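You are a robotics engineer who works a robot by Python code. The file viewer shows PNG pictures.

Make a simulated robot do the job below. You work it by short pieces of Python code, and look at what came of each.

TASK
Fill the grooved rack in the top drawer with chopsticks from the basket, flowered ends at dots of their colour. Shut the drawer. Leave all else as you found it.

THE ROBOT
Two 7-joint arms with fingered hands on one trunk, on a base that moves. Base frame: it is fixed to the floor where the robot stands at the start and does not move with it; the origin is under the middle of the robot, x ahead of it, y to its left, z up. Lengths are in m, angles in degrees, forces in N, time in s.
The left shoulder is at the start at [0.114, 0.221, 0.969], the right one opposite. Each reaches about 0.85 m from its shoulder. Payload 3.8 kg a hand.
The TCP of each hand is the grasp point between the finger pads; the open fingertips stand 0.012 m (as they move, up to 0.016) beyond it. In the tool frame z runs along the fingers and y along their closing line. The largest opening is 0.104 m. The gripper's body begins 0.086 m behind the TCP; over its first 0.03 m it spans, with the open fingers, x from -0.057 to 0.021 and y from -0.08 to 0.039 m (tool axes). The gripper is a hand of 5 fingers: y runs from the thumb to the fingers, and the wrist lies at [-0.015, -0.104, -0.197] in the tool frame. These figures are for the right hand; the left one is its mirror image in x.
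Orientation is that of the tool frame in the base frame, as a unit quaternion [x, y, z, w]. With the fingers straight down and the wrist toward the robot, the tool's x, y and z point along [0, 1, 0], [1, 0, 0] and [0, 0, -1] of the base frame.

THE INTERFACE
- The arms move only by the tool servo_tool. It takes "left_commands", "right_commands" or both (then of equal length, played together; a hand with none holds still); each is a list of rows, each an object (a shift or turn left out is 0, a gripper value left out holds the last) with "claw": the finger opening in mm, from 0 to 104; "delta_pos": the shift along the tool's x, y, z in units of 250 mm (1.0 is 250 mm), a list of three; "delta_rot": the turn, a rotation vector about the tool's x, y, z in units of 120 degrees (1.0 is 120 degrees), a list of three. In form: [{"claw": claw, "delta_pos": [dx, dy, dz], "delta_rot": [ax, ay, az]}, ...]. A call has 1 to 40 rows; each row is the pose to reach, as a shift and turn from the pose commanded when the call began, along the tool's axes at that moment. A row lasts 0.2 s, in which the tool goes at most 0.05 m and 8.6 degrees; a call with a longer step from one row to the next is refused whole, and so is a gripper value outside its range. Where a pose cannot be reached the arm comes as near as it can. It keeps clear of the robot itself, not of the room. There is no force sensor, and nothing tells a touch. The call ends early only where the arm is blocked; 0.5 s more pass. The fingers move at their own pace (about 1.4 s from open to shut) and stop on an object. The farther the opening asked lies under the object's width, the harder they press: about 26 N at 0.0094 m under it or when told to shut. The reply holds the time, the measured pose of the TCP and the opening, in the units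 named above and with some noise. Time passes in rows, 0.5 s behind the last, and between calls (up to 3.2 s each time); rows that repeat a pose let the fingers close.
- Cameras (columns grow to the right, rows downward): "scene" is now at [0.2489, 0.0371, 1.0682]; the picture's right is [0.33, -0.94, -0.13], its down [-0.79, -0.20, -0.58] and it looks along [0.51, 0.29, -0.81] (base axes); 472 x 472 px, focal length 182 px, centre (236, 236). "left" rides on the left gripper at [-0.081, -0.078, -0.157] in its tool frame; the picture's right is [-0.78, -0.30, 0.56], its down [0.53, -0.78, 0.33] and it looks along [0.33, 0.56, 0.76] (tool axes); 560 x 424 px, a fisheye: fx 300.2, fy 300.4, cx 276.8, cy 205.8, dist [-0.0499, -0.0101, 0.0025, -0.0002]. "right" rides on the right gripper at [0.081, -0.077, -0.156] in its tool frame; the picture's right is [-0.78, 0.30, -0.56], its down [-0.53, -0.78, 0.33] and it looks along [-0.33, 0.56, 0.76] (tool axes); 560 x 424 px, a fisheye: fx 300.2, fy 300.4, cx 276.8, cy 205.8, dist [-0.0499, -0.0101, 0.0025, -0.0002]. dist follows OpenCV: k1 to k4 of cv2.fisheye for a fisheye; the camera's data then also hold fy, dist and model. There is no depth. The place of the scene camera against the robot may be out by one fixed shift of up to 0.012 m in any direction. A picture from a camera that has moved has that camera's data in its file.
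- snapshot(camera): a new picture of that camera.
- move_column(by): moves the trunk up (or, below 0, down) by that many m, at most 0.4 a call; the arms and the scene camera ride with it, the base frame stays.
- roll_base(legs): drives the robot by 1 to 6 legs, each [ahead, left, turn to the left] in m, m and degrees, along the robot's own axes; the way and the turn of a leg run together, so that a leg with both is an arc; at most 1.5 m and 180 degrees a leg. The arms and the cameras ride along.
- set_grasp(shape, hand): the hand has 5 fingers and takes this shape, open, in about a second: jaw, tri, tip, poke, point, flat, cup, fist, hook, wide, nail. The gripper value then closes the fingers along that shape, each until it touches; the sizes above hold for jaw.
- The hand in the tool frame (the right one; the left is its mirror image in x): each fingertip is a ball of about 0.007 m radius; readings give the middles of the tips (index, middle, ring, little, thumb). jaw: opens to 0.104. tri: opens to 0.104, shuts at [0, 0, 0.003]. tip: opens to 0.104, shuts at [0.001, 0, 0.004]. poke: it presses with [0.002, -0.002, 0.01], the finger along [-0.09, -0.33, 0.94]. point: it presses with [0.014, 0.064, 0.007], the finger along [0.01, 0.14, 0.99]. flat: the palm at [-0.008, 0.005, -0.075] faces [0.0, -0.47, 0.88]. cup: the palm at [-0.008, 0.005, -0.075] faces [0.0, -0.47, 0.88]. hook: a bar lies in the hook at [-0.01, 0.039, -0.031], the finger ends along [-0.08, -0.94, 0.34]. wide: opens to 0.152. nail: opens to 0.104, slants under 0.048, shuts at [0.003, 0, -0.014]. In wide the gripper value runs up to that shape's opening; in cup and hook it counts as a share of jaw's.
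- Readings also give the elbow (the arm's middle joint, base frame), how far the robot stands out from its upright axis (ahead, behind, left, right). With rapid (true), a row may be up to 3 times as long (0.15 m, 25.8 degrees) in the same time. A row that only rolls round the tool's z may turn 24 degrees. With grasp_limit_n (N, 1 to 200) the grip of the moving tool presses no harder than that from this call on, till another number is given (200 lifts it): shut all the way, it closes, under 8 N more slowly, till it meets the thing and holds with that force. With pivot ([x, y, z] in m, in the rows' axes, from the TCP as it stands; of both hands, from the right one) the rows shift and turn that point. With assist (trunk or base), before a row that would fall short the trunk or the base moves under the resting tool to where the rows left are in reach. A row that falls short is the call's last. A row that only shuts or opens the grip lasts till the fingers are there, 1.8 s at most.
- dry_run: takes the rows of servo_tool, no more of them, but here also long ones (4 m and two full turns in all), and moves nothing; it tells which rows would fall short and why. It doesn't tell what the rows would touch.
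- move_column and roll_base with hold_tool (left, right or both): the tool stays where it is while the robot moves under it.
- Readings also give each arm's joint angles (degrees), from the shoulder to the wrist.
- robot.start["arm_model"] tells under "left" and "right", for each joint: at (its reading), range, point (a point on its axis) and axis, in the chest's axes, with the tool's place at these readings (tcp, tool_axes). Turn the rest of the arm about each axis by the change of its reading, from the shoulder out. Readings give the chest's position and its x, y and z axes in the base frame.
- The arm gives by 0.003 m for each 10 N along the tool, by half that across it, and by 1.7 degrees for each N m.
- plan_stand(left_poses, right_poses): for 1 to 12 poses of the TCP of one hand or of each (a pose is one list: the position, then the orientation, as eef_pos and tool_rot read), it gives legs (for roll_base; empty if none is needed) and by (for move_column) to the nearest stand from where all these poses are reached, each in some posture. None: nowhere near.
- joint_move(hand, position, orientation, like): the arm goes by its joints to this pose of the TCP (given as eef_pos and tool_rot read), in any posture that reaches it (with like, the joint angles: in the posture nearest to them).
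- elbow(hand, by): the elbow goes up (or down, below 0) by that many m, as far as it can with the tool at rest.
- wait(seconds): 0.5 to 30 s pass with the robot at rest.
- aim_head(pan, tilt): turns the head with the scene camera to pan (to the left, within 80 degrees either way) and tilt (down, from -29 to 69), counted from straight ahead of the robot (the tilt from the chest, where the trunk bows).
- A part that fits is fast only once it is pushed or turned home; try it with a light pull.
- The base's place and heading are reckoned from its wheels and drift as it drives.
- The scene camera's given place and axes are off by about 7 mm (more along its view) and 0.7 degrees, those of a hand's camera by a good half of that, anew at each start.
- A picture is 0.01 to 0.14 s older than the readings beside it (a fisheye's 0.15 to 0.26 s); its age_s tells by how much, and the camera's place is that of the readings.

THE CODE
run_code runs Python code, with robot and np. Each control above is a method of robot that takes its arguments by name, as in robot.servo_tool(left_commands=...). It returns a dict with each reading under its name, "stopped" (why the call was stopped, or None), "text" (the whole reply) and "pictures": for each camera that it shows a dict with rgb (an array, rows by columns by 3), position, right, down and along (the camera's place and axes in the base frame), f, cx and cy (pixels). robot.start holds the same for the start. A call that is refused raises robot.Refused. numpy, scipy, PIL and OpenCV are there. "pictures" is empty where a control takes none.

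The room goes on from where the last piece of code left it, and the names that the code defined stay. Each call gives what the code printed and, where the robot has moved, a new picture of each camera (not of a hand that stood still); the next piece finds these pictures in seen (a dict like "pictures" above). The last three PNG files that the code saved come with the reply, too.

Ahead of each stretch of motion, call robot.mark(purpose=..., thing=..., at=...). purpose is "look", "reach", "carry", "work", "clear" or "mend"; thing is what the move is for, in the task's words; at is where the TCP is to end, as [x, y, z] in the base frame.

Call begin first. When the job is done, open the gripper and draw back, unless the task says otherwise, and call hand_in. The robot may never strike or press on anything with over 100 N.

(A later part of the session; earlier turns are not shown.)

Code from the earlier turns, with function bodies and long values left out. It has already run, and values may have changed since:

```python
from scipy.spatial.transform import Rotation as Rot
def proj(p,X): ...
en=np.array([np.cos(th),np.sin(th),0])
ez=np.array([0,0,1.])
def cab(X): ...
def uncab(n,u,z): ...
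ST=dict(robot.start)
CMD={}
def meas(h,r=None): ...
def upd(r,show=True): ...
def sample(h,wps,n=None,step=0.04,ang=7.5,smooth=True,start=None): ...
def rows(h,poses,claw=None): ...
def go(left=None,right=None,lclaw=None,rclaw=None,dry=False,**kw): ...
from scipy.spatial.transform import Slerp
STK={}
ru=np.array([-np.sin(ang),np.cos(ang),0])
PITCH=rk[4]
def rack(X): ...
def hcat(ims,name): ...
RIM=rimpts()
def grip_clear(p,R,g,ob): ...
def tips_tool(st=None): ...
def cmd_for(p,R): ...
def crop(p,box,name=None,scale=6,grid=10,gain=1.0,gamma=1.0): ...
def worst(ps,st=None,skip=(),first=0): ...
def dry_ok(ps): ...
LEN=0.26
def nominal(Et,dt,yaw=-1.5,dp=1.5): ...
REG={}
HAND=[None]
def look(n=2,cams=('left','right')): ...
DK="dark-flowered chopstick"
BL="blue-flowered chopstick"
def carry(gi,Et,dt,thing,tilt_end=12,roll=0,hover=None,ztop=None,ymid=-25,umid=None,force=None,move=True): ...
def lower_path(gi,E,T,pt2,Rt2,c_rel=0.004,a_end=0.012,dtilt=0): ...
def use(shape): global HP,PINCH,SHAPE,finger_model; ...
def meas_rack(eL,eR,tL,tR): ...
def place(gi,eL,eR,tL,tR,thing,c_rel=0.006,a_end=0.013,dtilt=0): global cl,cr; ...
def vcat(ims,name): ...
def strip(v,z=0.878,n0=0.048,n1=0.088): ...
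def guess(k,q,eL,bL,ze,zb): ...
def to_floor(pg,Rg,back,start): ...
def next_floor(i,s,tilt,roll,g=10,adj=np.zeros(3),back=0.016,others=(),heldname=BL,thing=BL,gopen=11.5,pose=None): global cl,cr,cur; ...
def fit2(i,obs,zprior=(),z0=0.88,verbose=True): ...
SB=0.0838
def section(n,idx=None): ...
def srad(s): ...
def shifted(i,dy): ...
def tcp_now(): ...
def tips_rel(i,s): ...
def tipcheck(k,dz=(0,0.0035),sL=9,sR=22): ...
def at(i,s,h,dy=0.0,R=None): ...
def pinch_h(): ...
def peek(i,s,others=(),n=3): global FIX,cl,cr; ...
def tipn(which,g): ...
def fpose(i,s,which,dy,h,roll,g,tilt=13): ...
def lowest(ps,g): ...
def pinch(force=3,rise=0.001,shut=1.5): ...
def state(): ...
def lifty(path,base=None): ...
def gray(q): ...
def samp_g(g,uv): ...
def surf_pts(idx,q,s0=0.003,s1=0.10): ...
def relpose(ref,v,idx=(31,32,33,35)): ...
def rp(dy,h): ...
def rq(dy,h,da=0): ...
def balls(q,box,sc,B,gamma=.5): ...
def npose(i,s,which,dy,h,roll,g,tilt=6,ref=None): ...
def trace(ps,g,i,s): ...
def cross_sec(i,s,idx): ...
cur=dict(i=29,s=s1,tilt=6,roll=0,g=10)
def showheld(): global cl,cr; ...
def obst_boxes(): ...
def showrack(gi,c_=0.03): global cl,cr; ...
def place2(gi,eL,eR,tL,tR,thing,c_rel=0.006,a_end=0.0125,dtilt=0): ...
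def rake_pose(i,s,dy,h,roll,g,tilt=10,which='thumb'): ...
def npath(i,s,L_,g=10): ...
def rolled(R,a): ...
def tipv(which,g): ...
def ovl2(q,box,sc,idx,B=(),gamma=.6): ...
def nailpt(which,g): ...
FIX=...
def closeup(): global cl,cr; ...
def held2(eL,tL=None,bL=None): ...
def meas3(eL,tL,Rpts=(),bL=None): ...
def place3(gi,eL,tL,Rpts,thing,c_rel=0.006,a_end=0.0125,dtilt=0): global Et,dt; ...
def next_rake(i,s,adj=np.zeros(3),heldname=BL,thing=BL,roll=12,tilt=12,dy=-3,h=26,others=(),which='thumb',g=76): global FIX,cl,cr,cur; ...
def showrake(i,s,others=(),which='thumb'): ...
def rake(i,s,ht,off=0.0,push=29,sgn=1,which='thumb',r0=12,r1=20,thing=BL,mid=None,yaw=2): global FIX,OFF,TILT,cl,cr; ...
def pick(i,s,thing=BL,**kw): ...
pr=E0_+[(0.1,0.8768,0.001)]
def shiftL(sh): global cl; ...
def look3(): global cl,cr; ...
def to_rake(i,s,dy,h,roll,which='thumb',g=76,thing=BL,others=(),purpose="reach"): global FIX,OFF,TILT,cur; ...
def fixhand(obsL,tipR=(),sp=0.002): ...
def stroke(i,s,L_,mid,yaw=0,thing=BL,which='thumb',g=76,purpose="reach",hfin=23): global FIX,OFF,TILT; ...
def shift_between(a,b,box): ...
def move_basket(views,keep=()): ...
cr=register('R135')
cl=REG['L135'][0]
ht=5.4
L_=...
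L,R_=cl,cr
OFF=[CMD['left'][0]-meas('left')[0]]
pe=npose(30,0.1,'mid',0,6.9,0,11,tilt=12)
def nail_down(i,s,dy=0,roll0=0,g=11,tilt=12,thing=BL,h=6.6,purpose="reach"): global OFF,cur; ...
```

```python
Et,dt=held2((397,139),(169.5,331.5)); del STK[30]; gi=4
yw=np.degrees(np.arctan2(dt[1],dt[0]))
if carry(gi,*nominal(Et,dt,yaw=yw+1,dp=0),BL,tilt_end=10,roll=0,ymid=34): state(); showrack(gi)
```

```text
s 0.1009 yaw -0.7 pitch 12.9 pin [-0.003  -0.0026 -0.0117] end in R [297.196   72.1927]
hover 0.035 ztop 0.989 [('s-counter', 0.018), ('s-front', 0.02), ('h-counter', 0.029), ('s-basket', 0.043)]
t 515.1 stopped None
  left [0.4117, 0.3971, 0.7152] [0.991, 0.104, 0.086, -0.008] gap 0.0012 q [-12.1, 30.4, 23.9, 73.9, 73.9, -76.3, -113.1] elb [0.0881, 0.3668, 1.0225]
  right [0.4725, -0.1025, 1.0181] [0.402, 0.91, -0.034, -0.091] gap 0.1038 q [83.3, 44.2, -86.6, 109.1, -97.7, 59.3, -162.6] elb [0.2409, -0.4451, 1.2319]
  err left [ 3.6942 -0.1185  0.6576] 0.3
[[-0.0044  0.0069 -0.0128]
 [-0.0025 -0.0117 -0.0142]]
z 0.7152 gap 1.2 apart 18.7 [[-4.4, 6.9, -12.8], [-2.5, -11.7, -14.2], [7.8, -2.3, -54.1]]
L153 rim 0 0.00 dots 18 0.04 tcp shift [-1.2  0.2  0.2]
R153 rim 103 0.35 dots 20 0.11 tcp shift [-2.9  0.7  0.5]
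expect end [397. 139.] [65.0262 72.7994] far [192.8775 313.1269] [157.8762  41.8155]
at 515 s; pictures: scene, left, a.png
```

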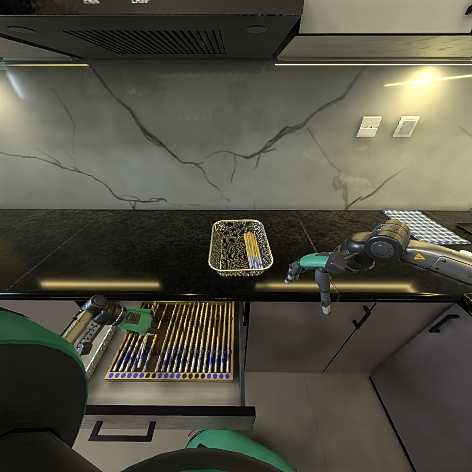

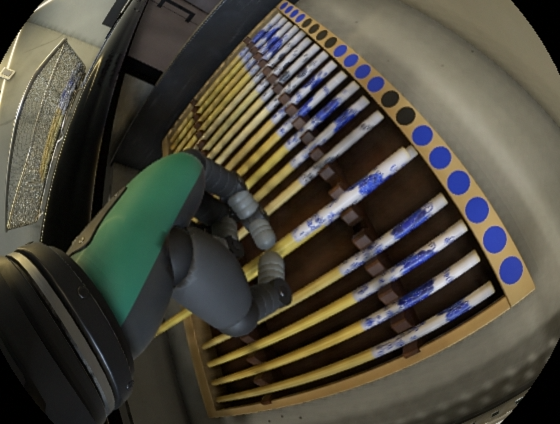

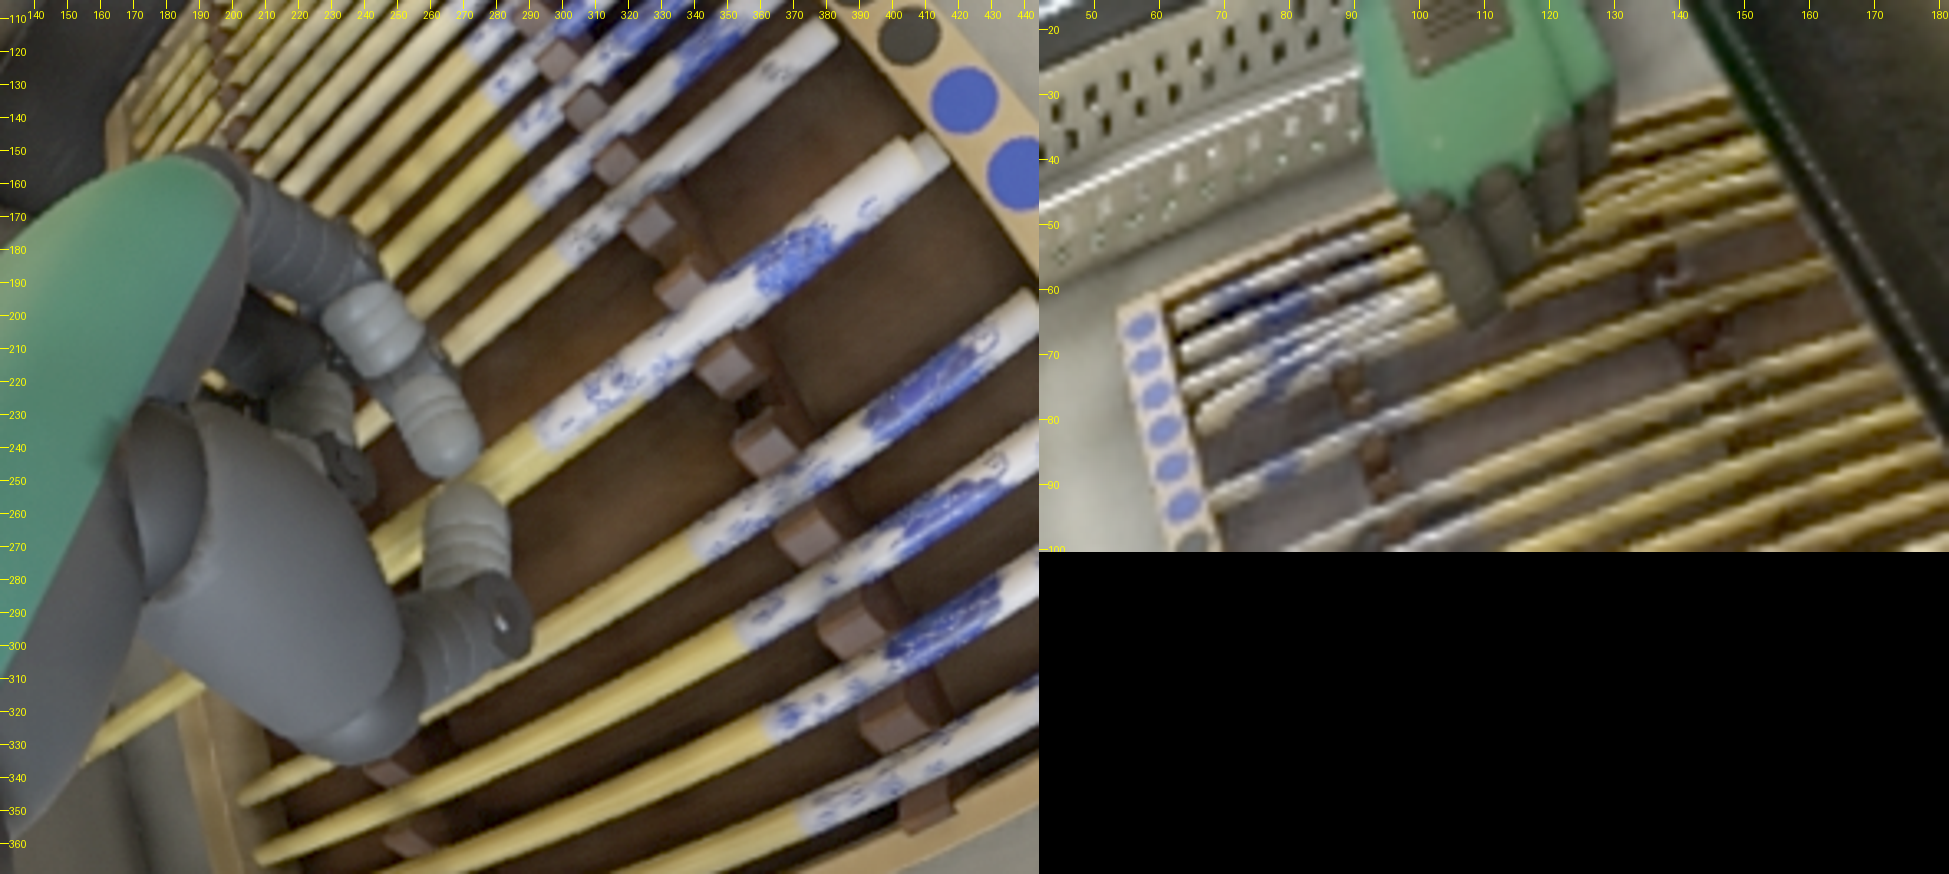

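```python
L,R_=cl,cr
hcat([crop(cl,(140,300,200,350),None,12,5,gamma=.6),crop(cr,(55,25,165,95),None,11,5,gamma=.6)],'a.png')
fit2(99,[(L,406.5,151.5,0),(L,293,237,SB),(L,160,329,None),(L,186,313,None),(L,246,274,None),(R_,67,80,0),(R_,80,73,None),(R_,100,62,None)],[],z0=0.72)
E,d=STK.pop(99); T=E+d*LEN; p,R=HAND[0]; print(rack(E),rack(T),proj(cl,T),proj(cr,E+d*0.18),proj(cr,E+d*0.22))
Et2=R.inv().apply(E-p); dt2=R.inv().apply(d); s=(-0.003-Et2[0])/dt2[0]
print(s,np.degrees(np.arctan2(dt2[1],dt2[0])),np.degrees(np.arcsin(dt2[2])),Et2+dt2*s)
```

```text
99 E [-0.1901  0.0413  0.7113] band [-0.1068  0.0445  0.7199] tip [0.0683 0.0512 0.7381] yaw 2.2 chi 2.3
[ 0.0152 -0.0855  0.0207] [ 0.2735 -0.0746  0.0475] [153.066 334.194] [138.4773  44.5436] [154.2776  38.2455]
0.10158660427934449 -2.2609647550843675 3.7937738587764915 [-0.003  -0.0018 -0.0056]
at 515 s; pictures: a.png
```

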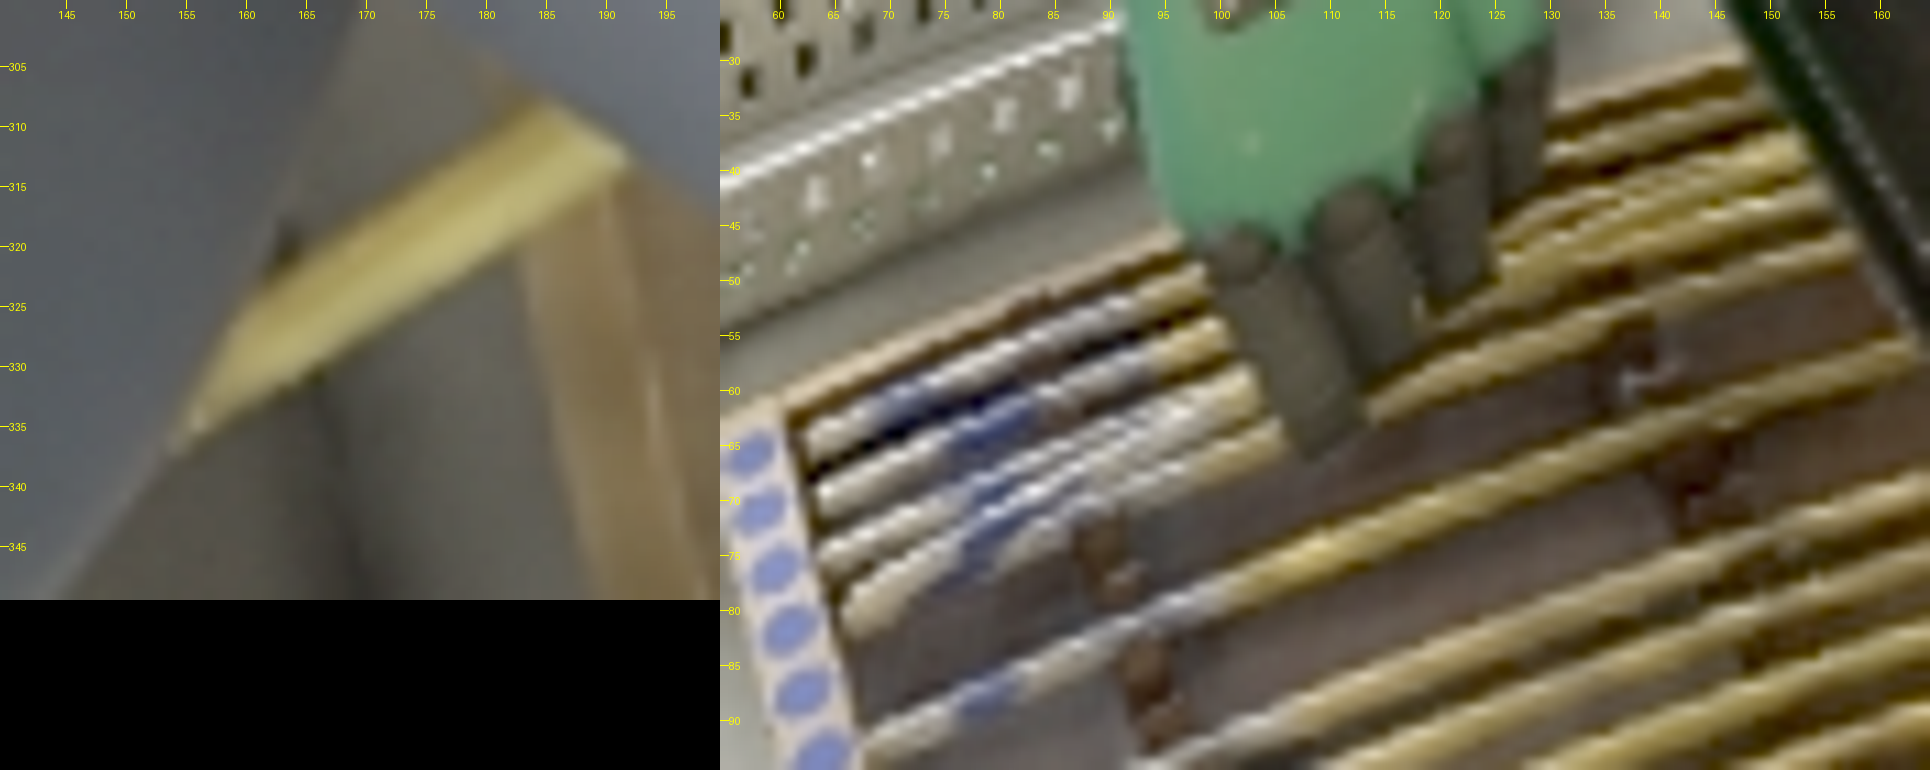

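```python
Et,dt=Et2,dt2
ps=lower_path(4,E,T,p,R,c_rel=0.003,a_end=0.0122,dtilt=-6); wo=worst(ps); print(wo[:2])
if wo[0][1]>0.004 and dry_ok(ps):
    robot.mark(purpose="carry",thing=BL,at=list(ps[-1][0])); go(left=ps); state(); showrack(4,0.0)
```

```text
s 0.1011 dyaw -2.4 shift [-0.0023  0.0012 -0.0281] slope -5.9 pin [-0.0035 -0.0018 -0.0056]
[('h-counter', 0.016), ('h-front', 0.072)]
t 517.0 stopped None
  left [0.4069, 0.3957, 0.687] [0.996, 0.081, 0.036, -0.001] gap 0.0017 q [-4.7, 32.2, 18.4, 62.1, 72.8, -79.1, -115.8] elb [0.122, 0.3699, 1.0211]
  right [0.4725, -0.1025, 1.0182] [0.402, 0.91, -0.034, -0.091] gap 0.1038 q [83.3, 44.2, -86.6, 109.1, -97.7, 59.3, -162.6] elb [0.2409, -0.4451, 1.2319]
  err left [ 1.9865 -1.9058  1.0411] 0.24
z 0.6870 gap 1.7 apart 18.7 [[-4.4, 6.9, -12.8], [-2.5, -11.7, -14.2], [7.8, -2.3, -54.1]]
L154 rim 0 0.00 dots 19 0.05 tcp shift [1.1 1.7 1.4]
R154 rim 103 0.35 dots 20 0.11 tcp shift [-2.9  0.8  0.4]
expect end [406.4907 152.3895] [66.1268 84.1543] far [182.8278 314.8488] [156.0137  50.0832]
at 517 s; pictures: scene, left, a.png
```

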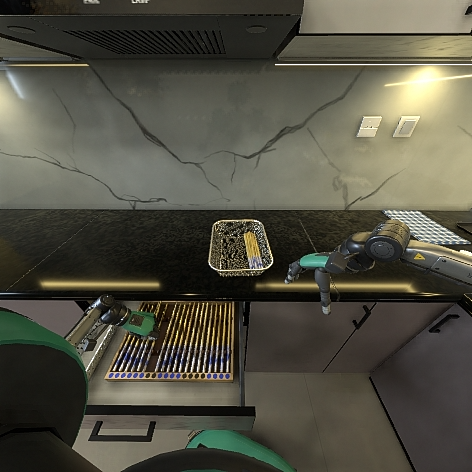

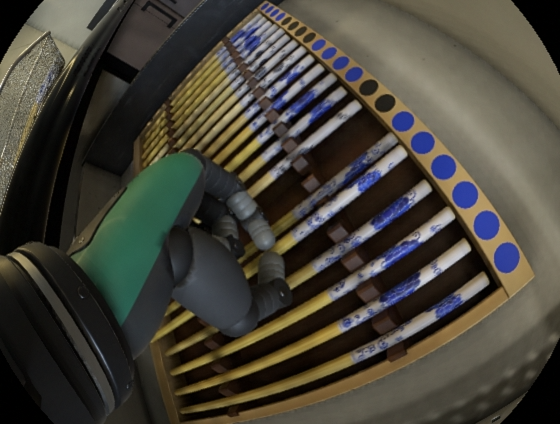

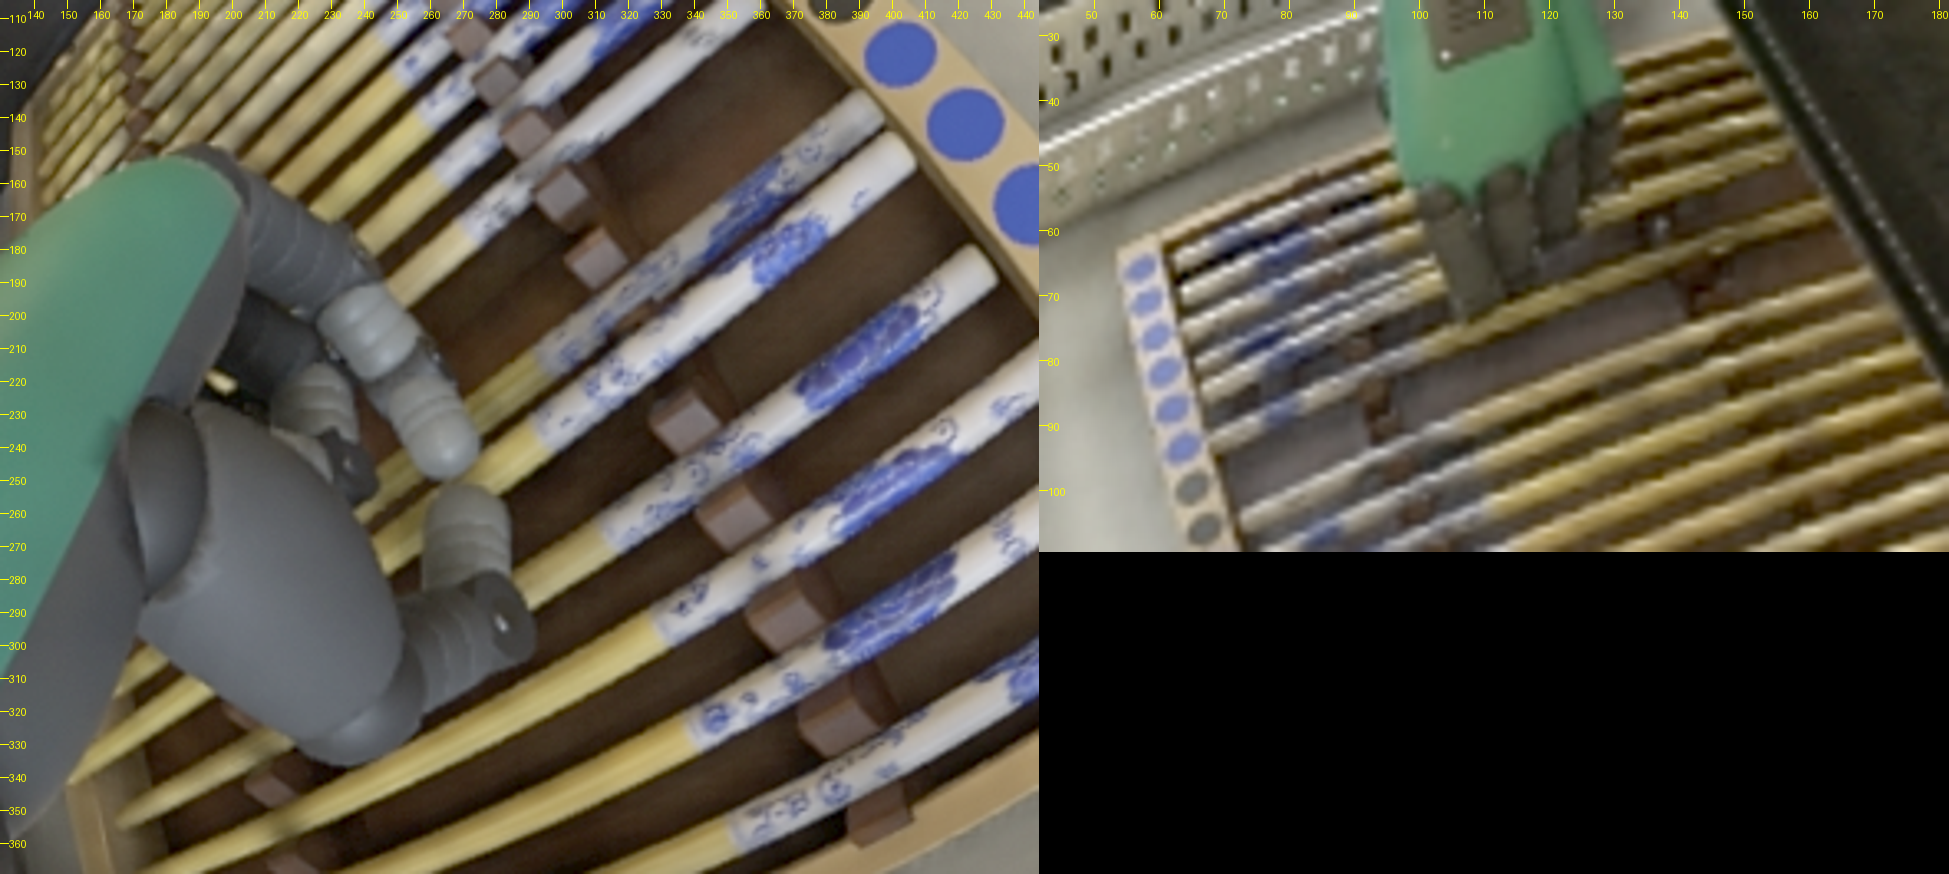

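```python
L,R_=cl,cr
hcat([crop(cl,(135,300,235,375),None,9,5,gamma=.6),crop(cr,(55,30,165,100),None,9.5,5,gamma=.6)],'a.png')
fit2(99,[(L,403.5,149,0),(L,293.5,236.5,SB),(L,158,336,None),(L,188,316,None),(L,246,274,None),(R_,67,85,0),(R_,80,79,None),(R_,100,69.5,None),(R_,135,54.5,None)],[],z0=0.695)
E,d=STK.pop(99); T=E+d*LEN; p,R=HAND[0]; e,t=rack(E),rack(T); print(e,t,proj(cl,T),proj(cr,E+d*0.18),proj(cr,E+d*0.22))
for a_ in(0.071,0.196): x=e+(t-e)*(a_-e[0])/(t[0]-e[0]); print(' bar',a_,'groove %.2f'%(-x[1]/PITCH),'height %.4f'%x[2])
```

```text
99 E [-0.193   0.0435  0.6923] band [-0.1093  0.0466  0.6945] tip [0.0667 0.0532 0.6993] yaw 2.1 chi 2.3
[ 0.0122 -0.0834  0.0017] [ 0.2719 -0.0727  0.0087] [150.5211 341.4746] [136.4418  54.1565] [151.5966  48.6689]
 bar 0.071 groove 4.04 height 0.0033
 bar 0.196 groove 3.78 height 0.0067
at 517 s; pictures: a.png
```

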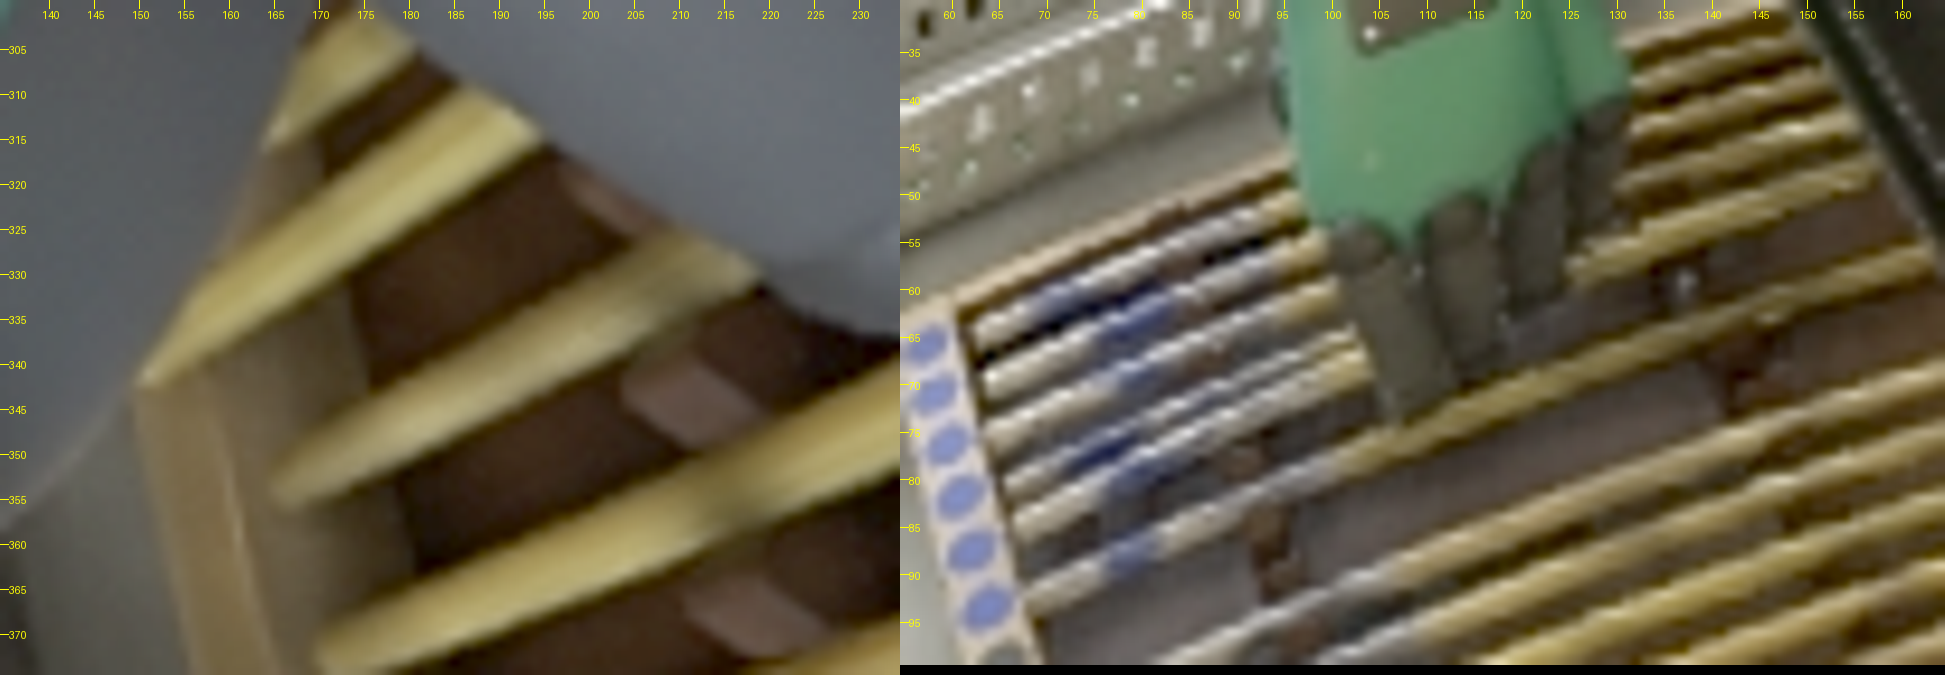

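```python
ps=lower_path(4,E,T,p,R,c_rel=0.003,a_end=0.0122,dtilt=-1.8); ps=[ps[1],ps[4],ps[-1],ps[-1]]; wo=worst(ps); print(wo[:2])
if wo[0][1]>0.004 and dry_ok(ps):
    robot.mark(purpose="carry",thing=BL,at=list(ps[-1][0])); go(left=ps); state(); cl,cr=look(3)
    hcat([crop(cl,(135,120,425,375),None,3.5,10,gamma=.6),crop(cr,(55,30,165,100),None,8.5,5,gamma=.6)],'a.png')
```

```text
s 0.1007 dyaw -2.4 shift [ 0.0001 -0.0009 -0.0014] slope -1.6 pin [-0.0035 -0.0024 -0.0064]
[('h-counter', 0.006), ('h-front', 0.087)]
t 517.9 stopped None
  left [0.4066, 0.3961, 0.6861] [0.998, 0.06, 0.02, 0.002] gap 0.0017 q [-1.8, 33.2, 16.3, 58.6, 72.4, -81.1, -117.3] elb [0.1369, 0.3692, 1.0233]
  right [0.4726, -0.1024, 1.0181] [0.402, 0.91, -0.034, -0.091] gap 0.1038 q [83.3, 44.2, -86.6, 109.1, -97.7, 59.3, -162.6] elb [0.2409, -0.4451, 1.2319]
  err left [ 1.6801 -0.4455  1.6835] 0.28
z 0.6861 gap 1.7 apart 18.7 [[-4.4, 6.9, -12.8], [-2.5, -11.7, -14.2], [7.8, -2.3, -54.1]]
L155 rim 0 0.00 dots 20 0.05 tcp shift [-0.3  0.2  0.9]
R155 rim 103 0.35 dots 20 0.11 tcp shift [-3.   0.7  0.4]
at 518 s; pictures: scene, a.png
```

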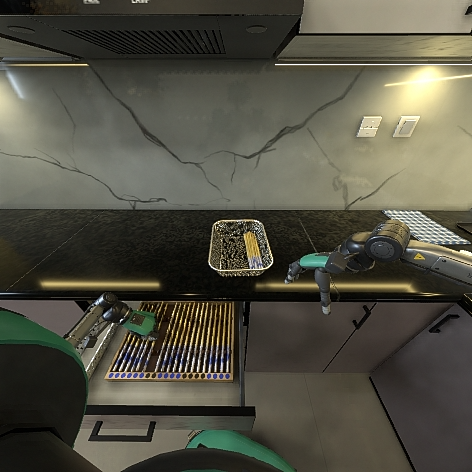

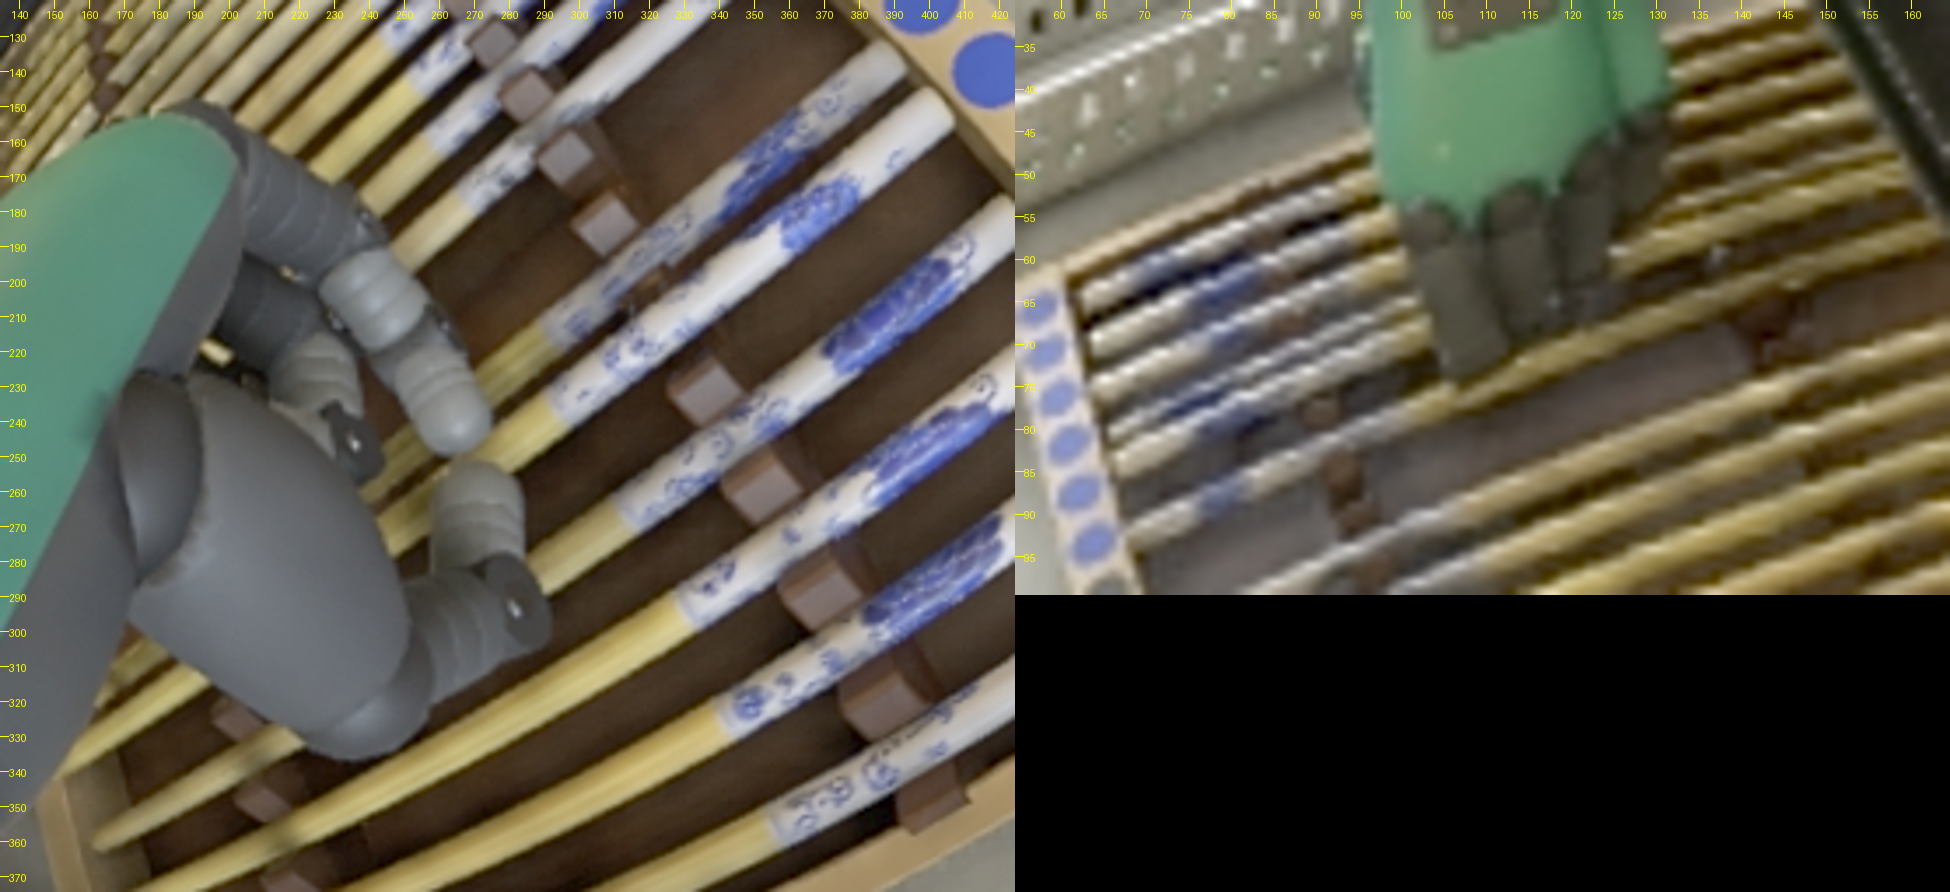

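```python
L,R_=cl,cr
fit2(99,[(L,403.5,149,0),(L,293.5,236.5,SB),(L,158,336,None),(L,188,316,None),(L,246,274,None),(R_,67,84,0),(R_,80,78.7,None),(R_,100,70,None),(R_,135,56.5,None)],[],z0=0.695)
E,d=STK.pop(99); T=E+d*LEN; e,t=rack(E),rack(T); print(e,t)
for a_ in(0.071,0.196): x=e+(t-e)*(a_-e[0])/(t[0]-e[0]); print(' bar',a_,'groove %.2f'%(-x[1]/PITCH),'height %.4f'%x[2])
q=REG['L151'][0]; q2=REG['L152'][0]
hcat([crop(q,(230,45,380,210),None,6.3,10,gamma=.6),crop(q2,(270,90,425,235),None,6.3,10,gamma=.6)],'a.png')
hcat([crop(REG['R150'][0],(290,75,400,150),None,8.7,5,gamma=.6),crop(cr,(290,75,400,150),None,8.7,5,gamma=.6)],'b.png')
```

```text
99 E [-0.1932  0.0463  0.6924] band [-0.1094  0.0464  0.6929] tip [0.0668 0.0467 0.6941] yaw 0.1 chi 2.5
[ 0.0121 -0.0805  0.0018] [ 0.2721 -0.0791  0.0035]
 bar 0.071 groove 4.01 height 0.0022
 bar 0.196 groove 3.97 height 0.0030
at 518 s; pictures: a.png, b.png
```

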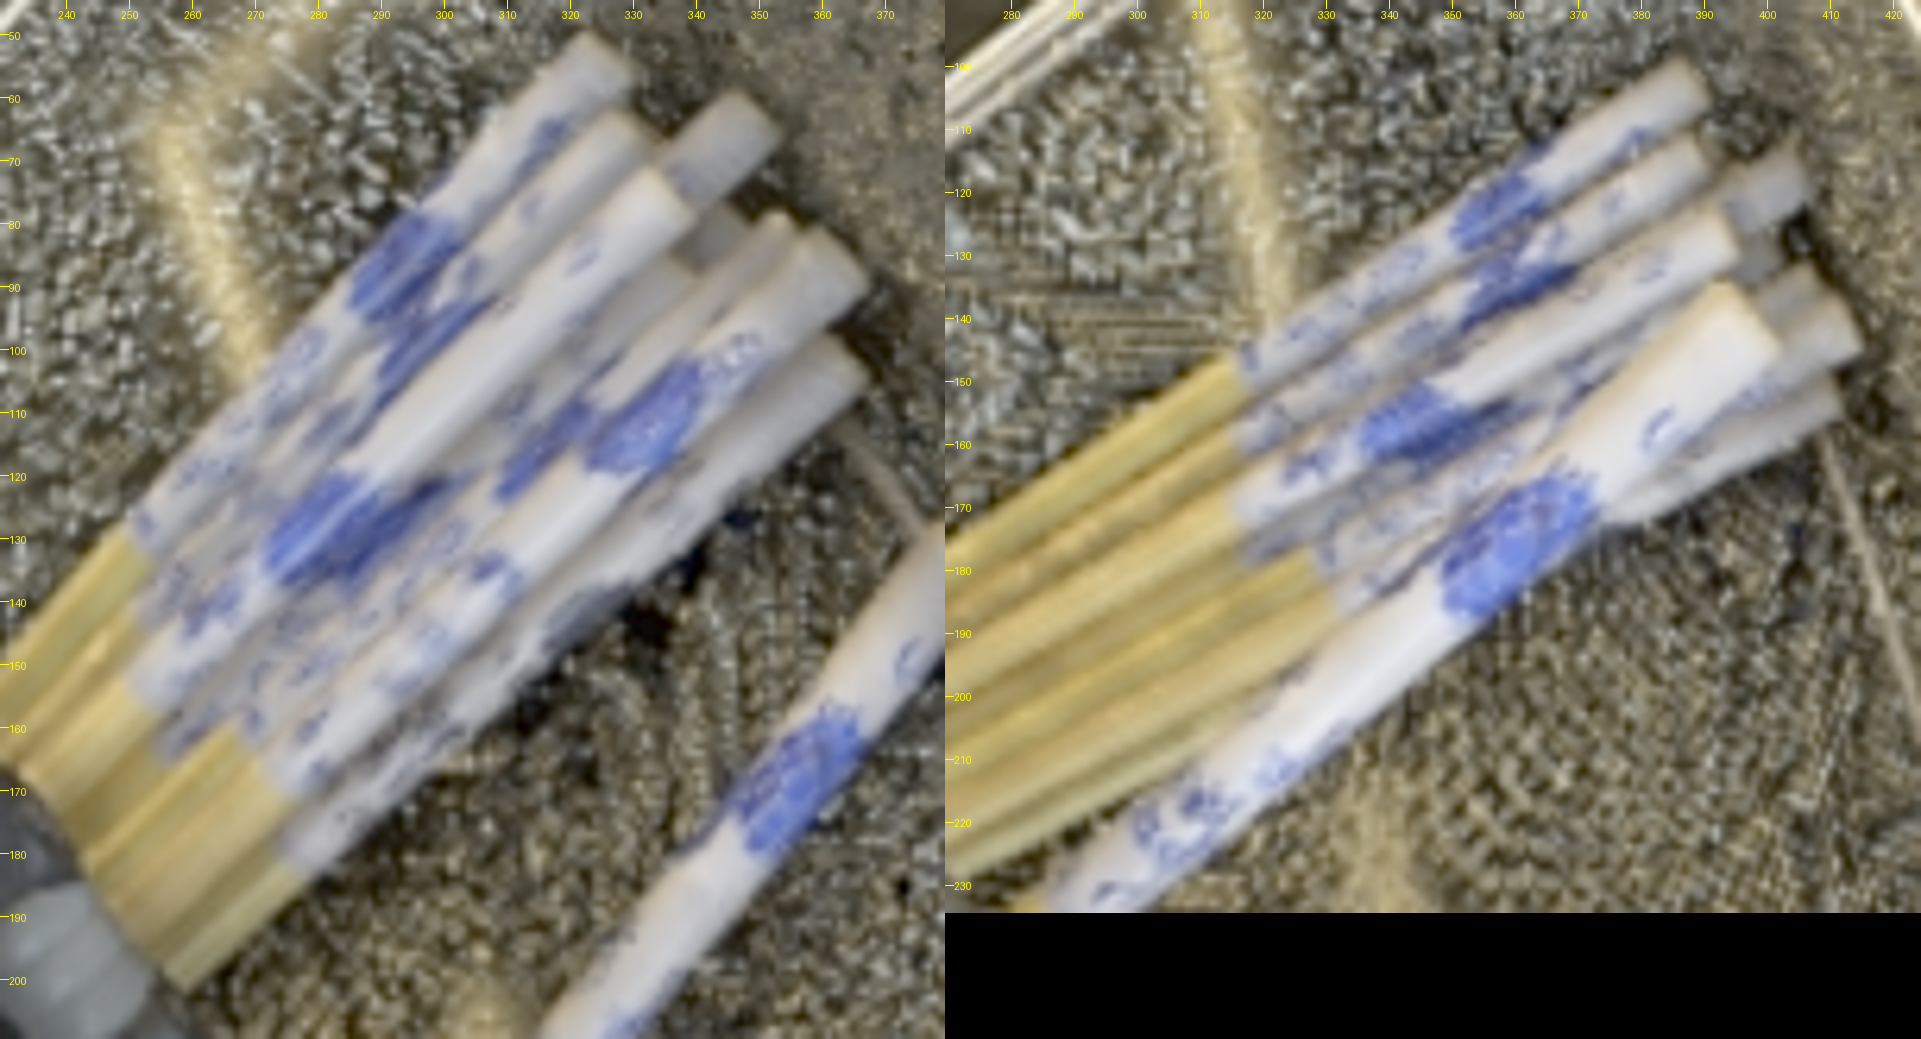

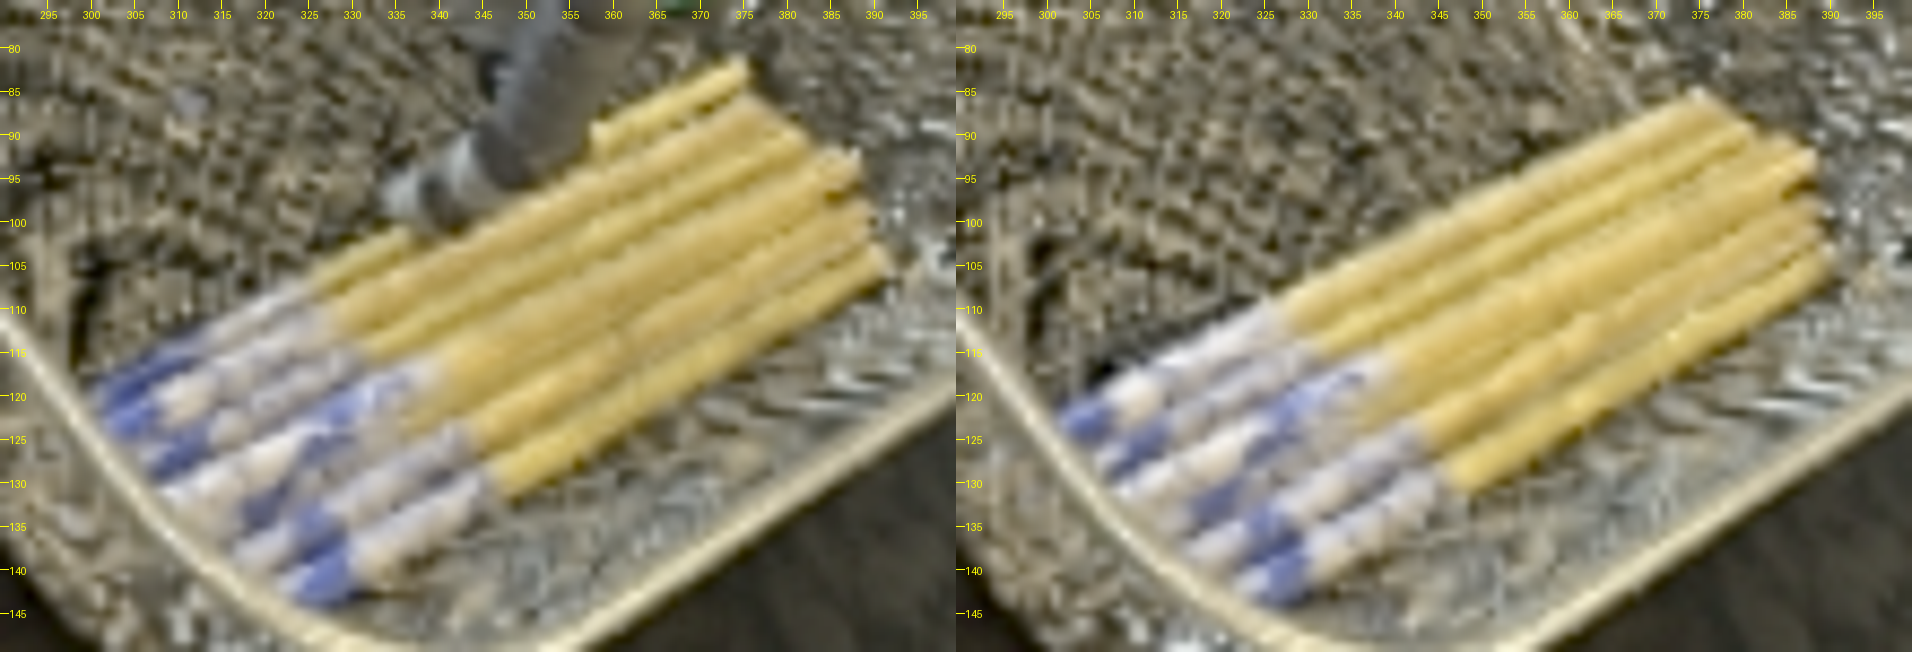

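```python
q=REG['L151'][0]; q2=REG['L152'][0]; q3=REG['L150'][0]
fit2(23,[(q,363.5,101.5,0),(q,276,180,SB),(q,257,196,None),(q2,409,152.5,0),(q2,285,222,None),(q3,374,112,0)],pr+[(LEN,0.88,0.002)])
fit2(22,[(q,364,86,0),(q,275.5,166.5,SB),(q3,375,100.5,0),(q3,290,174.5,SB),(cr,327.5,111.5,SB),(cr,376.5,87,LEN),(cr,305,122,None)],[])
for s_ in(0.02,0.1,0.2): cross_sec(22,s_,[23,22,20])
def next_rake(i,s,adj=np.zeros(3),heldname=BL,thing=BL,roll=12,tilt=12,dy=-3,h=26,others=(),which='thumb',g=76,tb=0):
    global cl,cr,cur,FIX
    cur=dict(i=i,s=s,tilt=tilt,roll=roll,g=g); pg,Rg=rake_pose(i,s,dy,h,roll,g,tilt,which)
    p0,R0=CMD['left']; st=(p0+adj,R0); pre=[(p0+adj*0.7,R0),st] if np.linalg.norm(adj)>0.0004 else []
    TB=lambda f:Rot.from_rotvec(-ru*np.radians(tb*f))*R0
    c0=cab(st[0]); pp,Rp=cmd_for(pg,Rg); c1=cab(pp); sl=Slerp([0,1],Rot.concatenate([TB(1),Rp])); U=lambda f:c0[1]+(c1[1]-c0[1])*f
    a=[(st[0]+ez*0.007,TB(0.3)),(st[0]+ez*0.02-en*0.003,TB(0.8))]
    w=[(uncab(-0.13,U(0.12),0.785),sl(0.08)),(uncab(-0.11,U(0.42),0.905),sl(0.3)),(uncab(-0.025,U(0.75),0.99),sl(0.62)),(uncab(c1[0]-0.04,U(0.96),0.975),sl(0.93)),(uncab(c1[0]-0.008,c1[1],c1[2]+0.028),Rp),(pp,Rp)]
    b=sample('left',w,step=0.044,ang=7.5,start=a[-1]); pl=b[-2][0]; ps=a+b[:-1]+[(pl+(pp-pl)*f,Rp) for f in(0.6,0.9,0.985,1,1)]
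    k=next(k for k,(p,R) in enumerate(ps) if p[2]>0.87); wo=worst(ps,skip=('basket',))
    F=np.array([np.r_[tipv('thumb',g),.0076],np.r_[tipv('index',g),.007],[0,-g/2000-.018,-.018,.0078],[0,-g/2000-.014,-.05,.011],[0,g/2000+.012,-.03,.008],[-.021,-.08,-.086,0],[.057,-.08,-.086,0]])
    rc=min((np.linalg.norm((p+R.apply(F[:,:3]))[:,None]-RIM[None],axis=2)-F[:,3:4]-0.003).min() for p,R in ps[k:]); print(wo[:3],'rim %.3f'%rc)
    if wo[0][1]<0.008 or rc<0.004: print('TOO CLOSE, not moved'); return False
    if not dry_ok(pre+[st]+ps): return False
    robot.mark(purpose="clear",thing=heldname,at=list(st[0])); r=robot.servo_tool(left_commands=rows('left',pre+[st],[None]*len(pre)+[11.5])); upd(r,False); CMD['left']=st
    robot.mark(purpose="reach",thing=thing,at=list(pg)); go(left=ps,lclaw=[None]*k+[g]*(len(ps)-k)); state()
    cl,cr=look(3); FIX=[meas('left')[0]]; showrake(i,s,others,which); return True
next_rake(22,0.105,heldname=BL,thing=DK,roll=-13,dy=-5,h=33,others=(23,20),which='index',tb=7)
```

```text
23 E [ 0.0662 -0.343   0.8749] band [ 0.1495 -0.3342  0.8762] tip [ 0.3247 -0.3157  0.8791] yaw 6.0 chi 2.9
22 E [ 0.0579 -0.3439  0.8852] band [ 0.1415 -0.338   0.8845] tip [ 0.3173 -0.3255  0.8829] yaw 4.1 chi 3.8
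23: -0.8/4.1  22: 0.0/14.0  20: 22.9/21.6
23: -3.5/5.4  22: 0.0/13.3  20: 22.8/21.1
23: -6.9/7.0  22: 0.0/12.4  20: 22.6/20.4
[('h-counter', 0.015), ('h-front', 0.073), ('h-side', 0.09)] rim 0.028
t 523.9 stopped None
  left [0.7188, 0.1224, 0.9196] [0.981, 0.122, 0.086, -0.123] gap 0.0774 q [56.8, 15.6, -23.9, 46.6, 45.3, -76.0, -67.1] elb [0.3582, 0.2399, 1.1215]
  right [0.4726, -0.1026, 1.0181] [0.402, 0.91, -0.034, -0.091] gap 0.1038 q [83.3, 44.2, -86.6, 109.1, -97.6, 59.3, -162.6] elb [0.2409, -0.4451, 1.2319]
  err left [ 0.7533 -0.9083  1.3157] 0.38
z 0.9196 gap 77.4 apart 90.9 [[0.1, 45.0, 4.1], [0.1, -45.9, 2.2], [8.2, -3.0, -47.0]]
L156 rim 59 0.14 dots 0 0.00 tcp shift [-0.5 -0.1 -0.2]
R156 rim 88 0.28 dots 20 0.11 tcp shift [-2.9  0.7  0.5]
[(-4.3, 35.9), (-92.6, 57.4)]
at 524 s; pictures: scene, left, a.png, b.png
```

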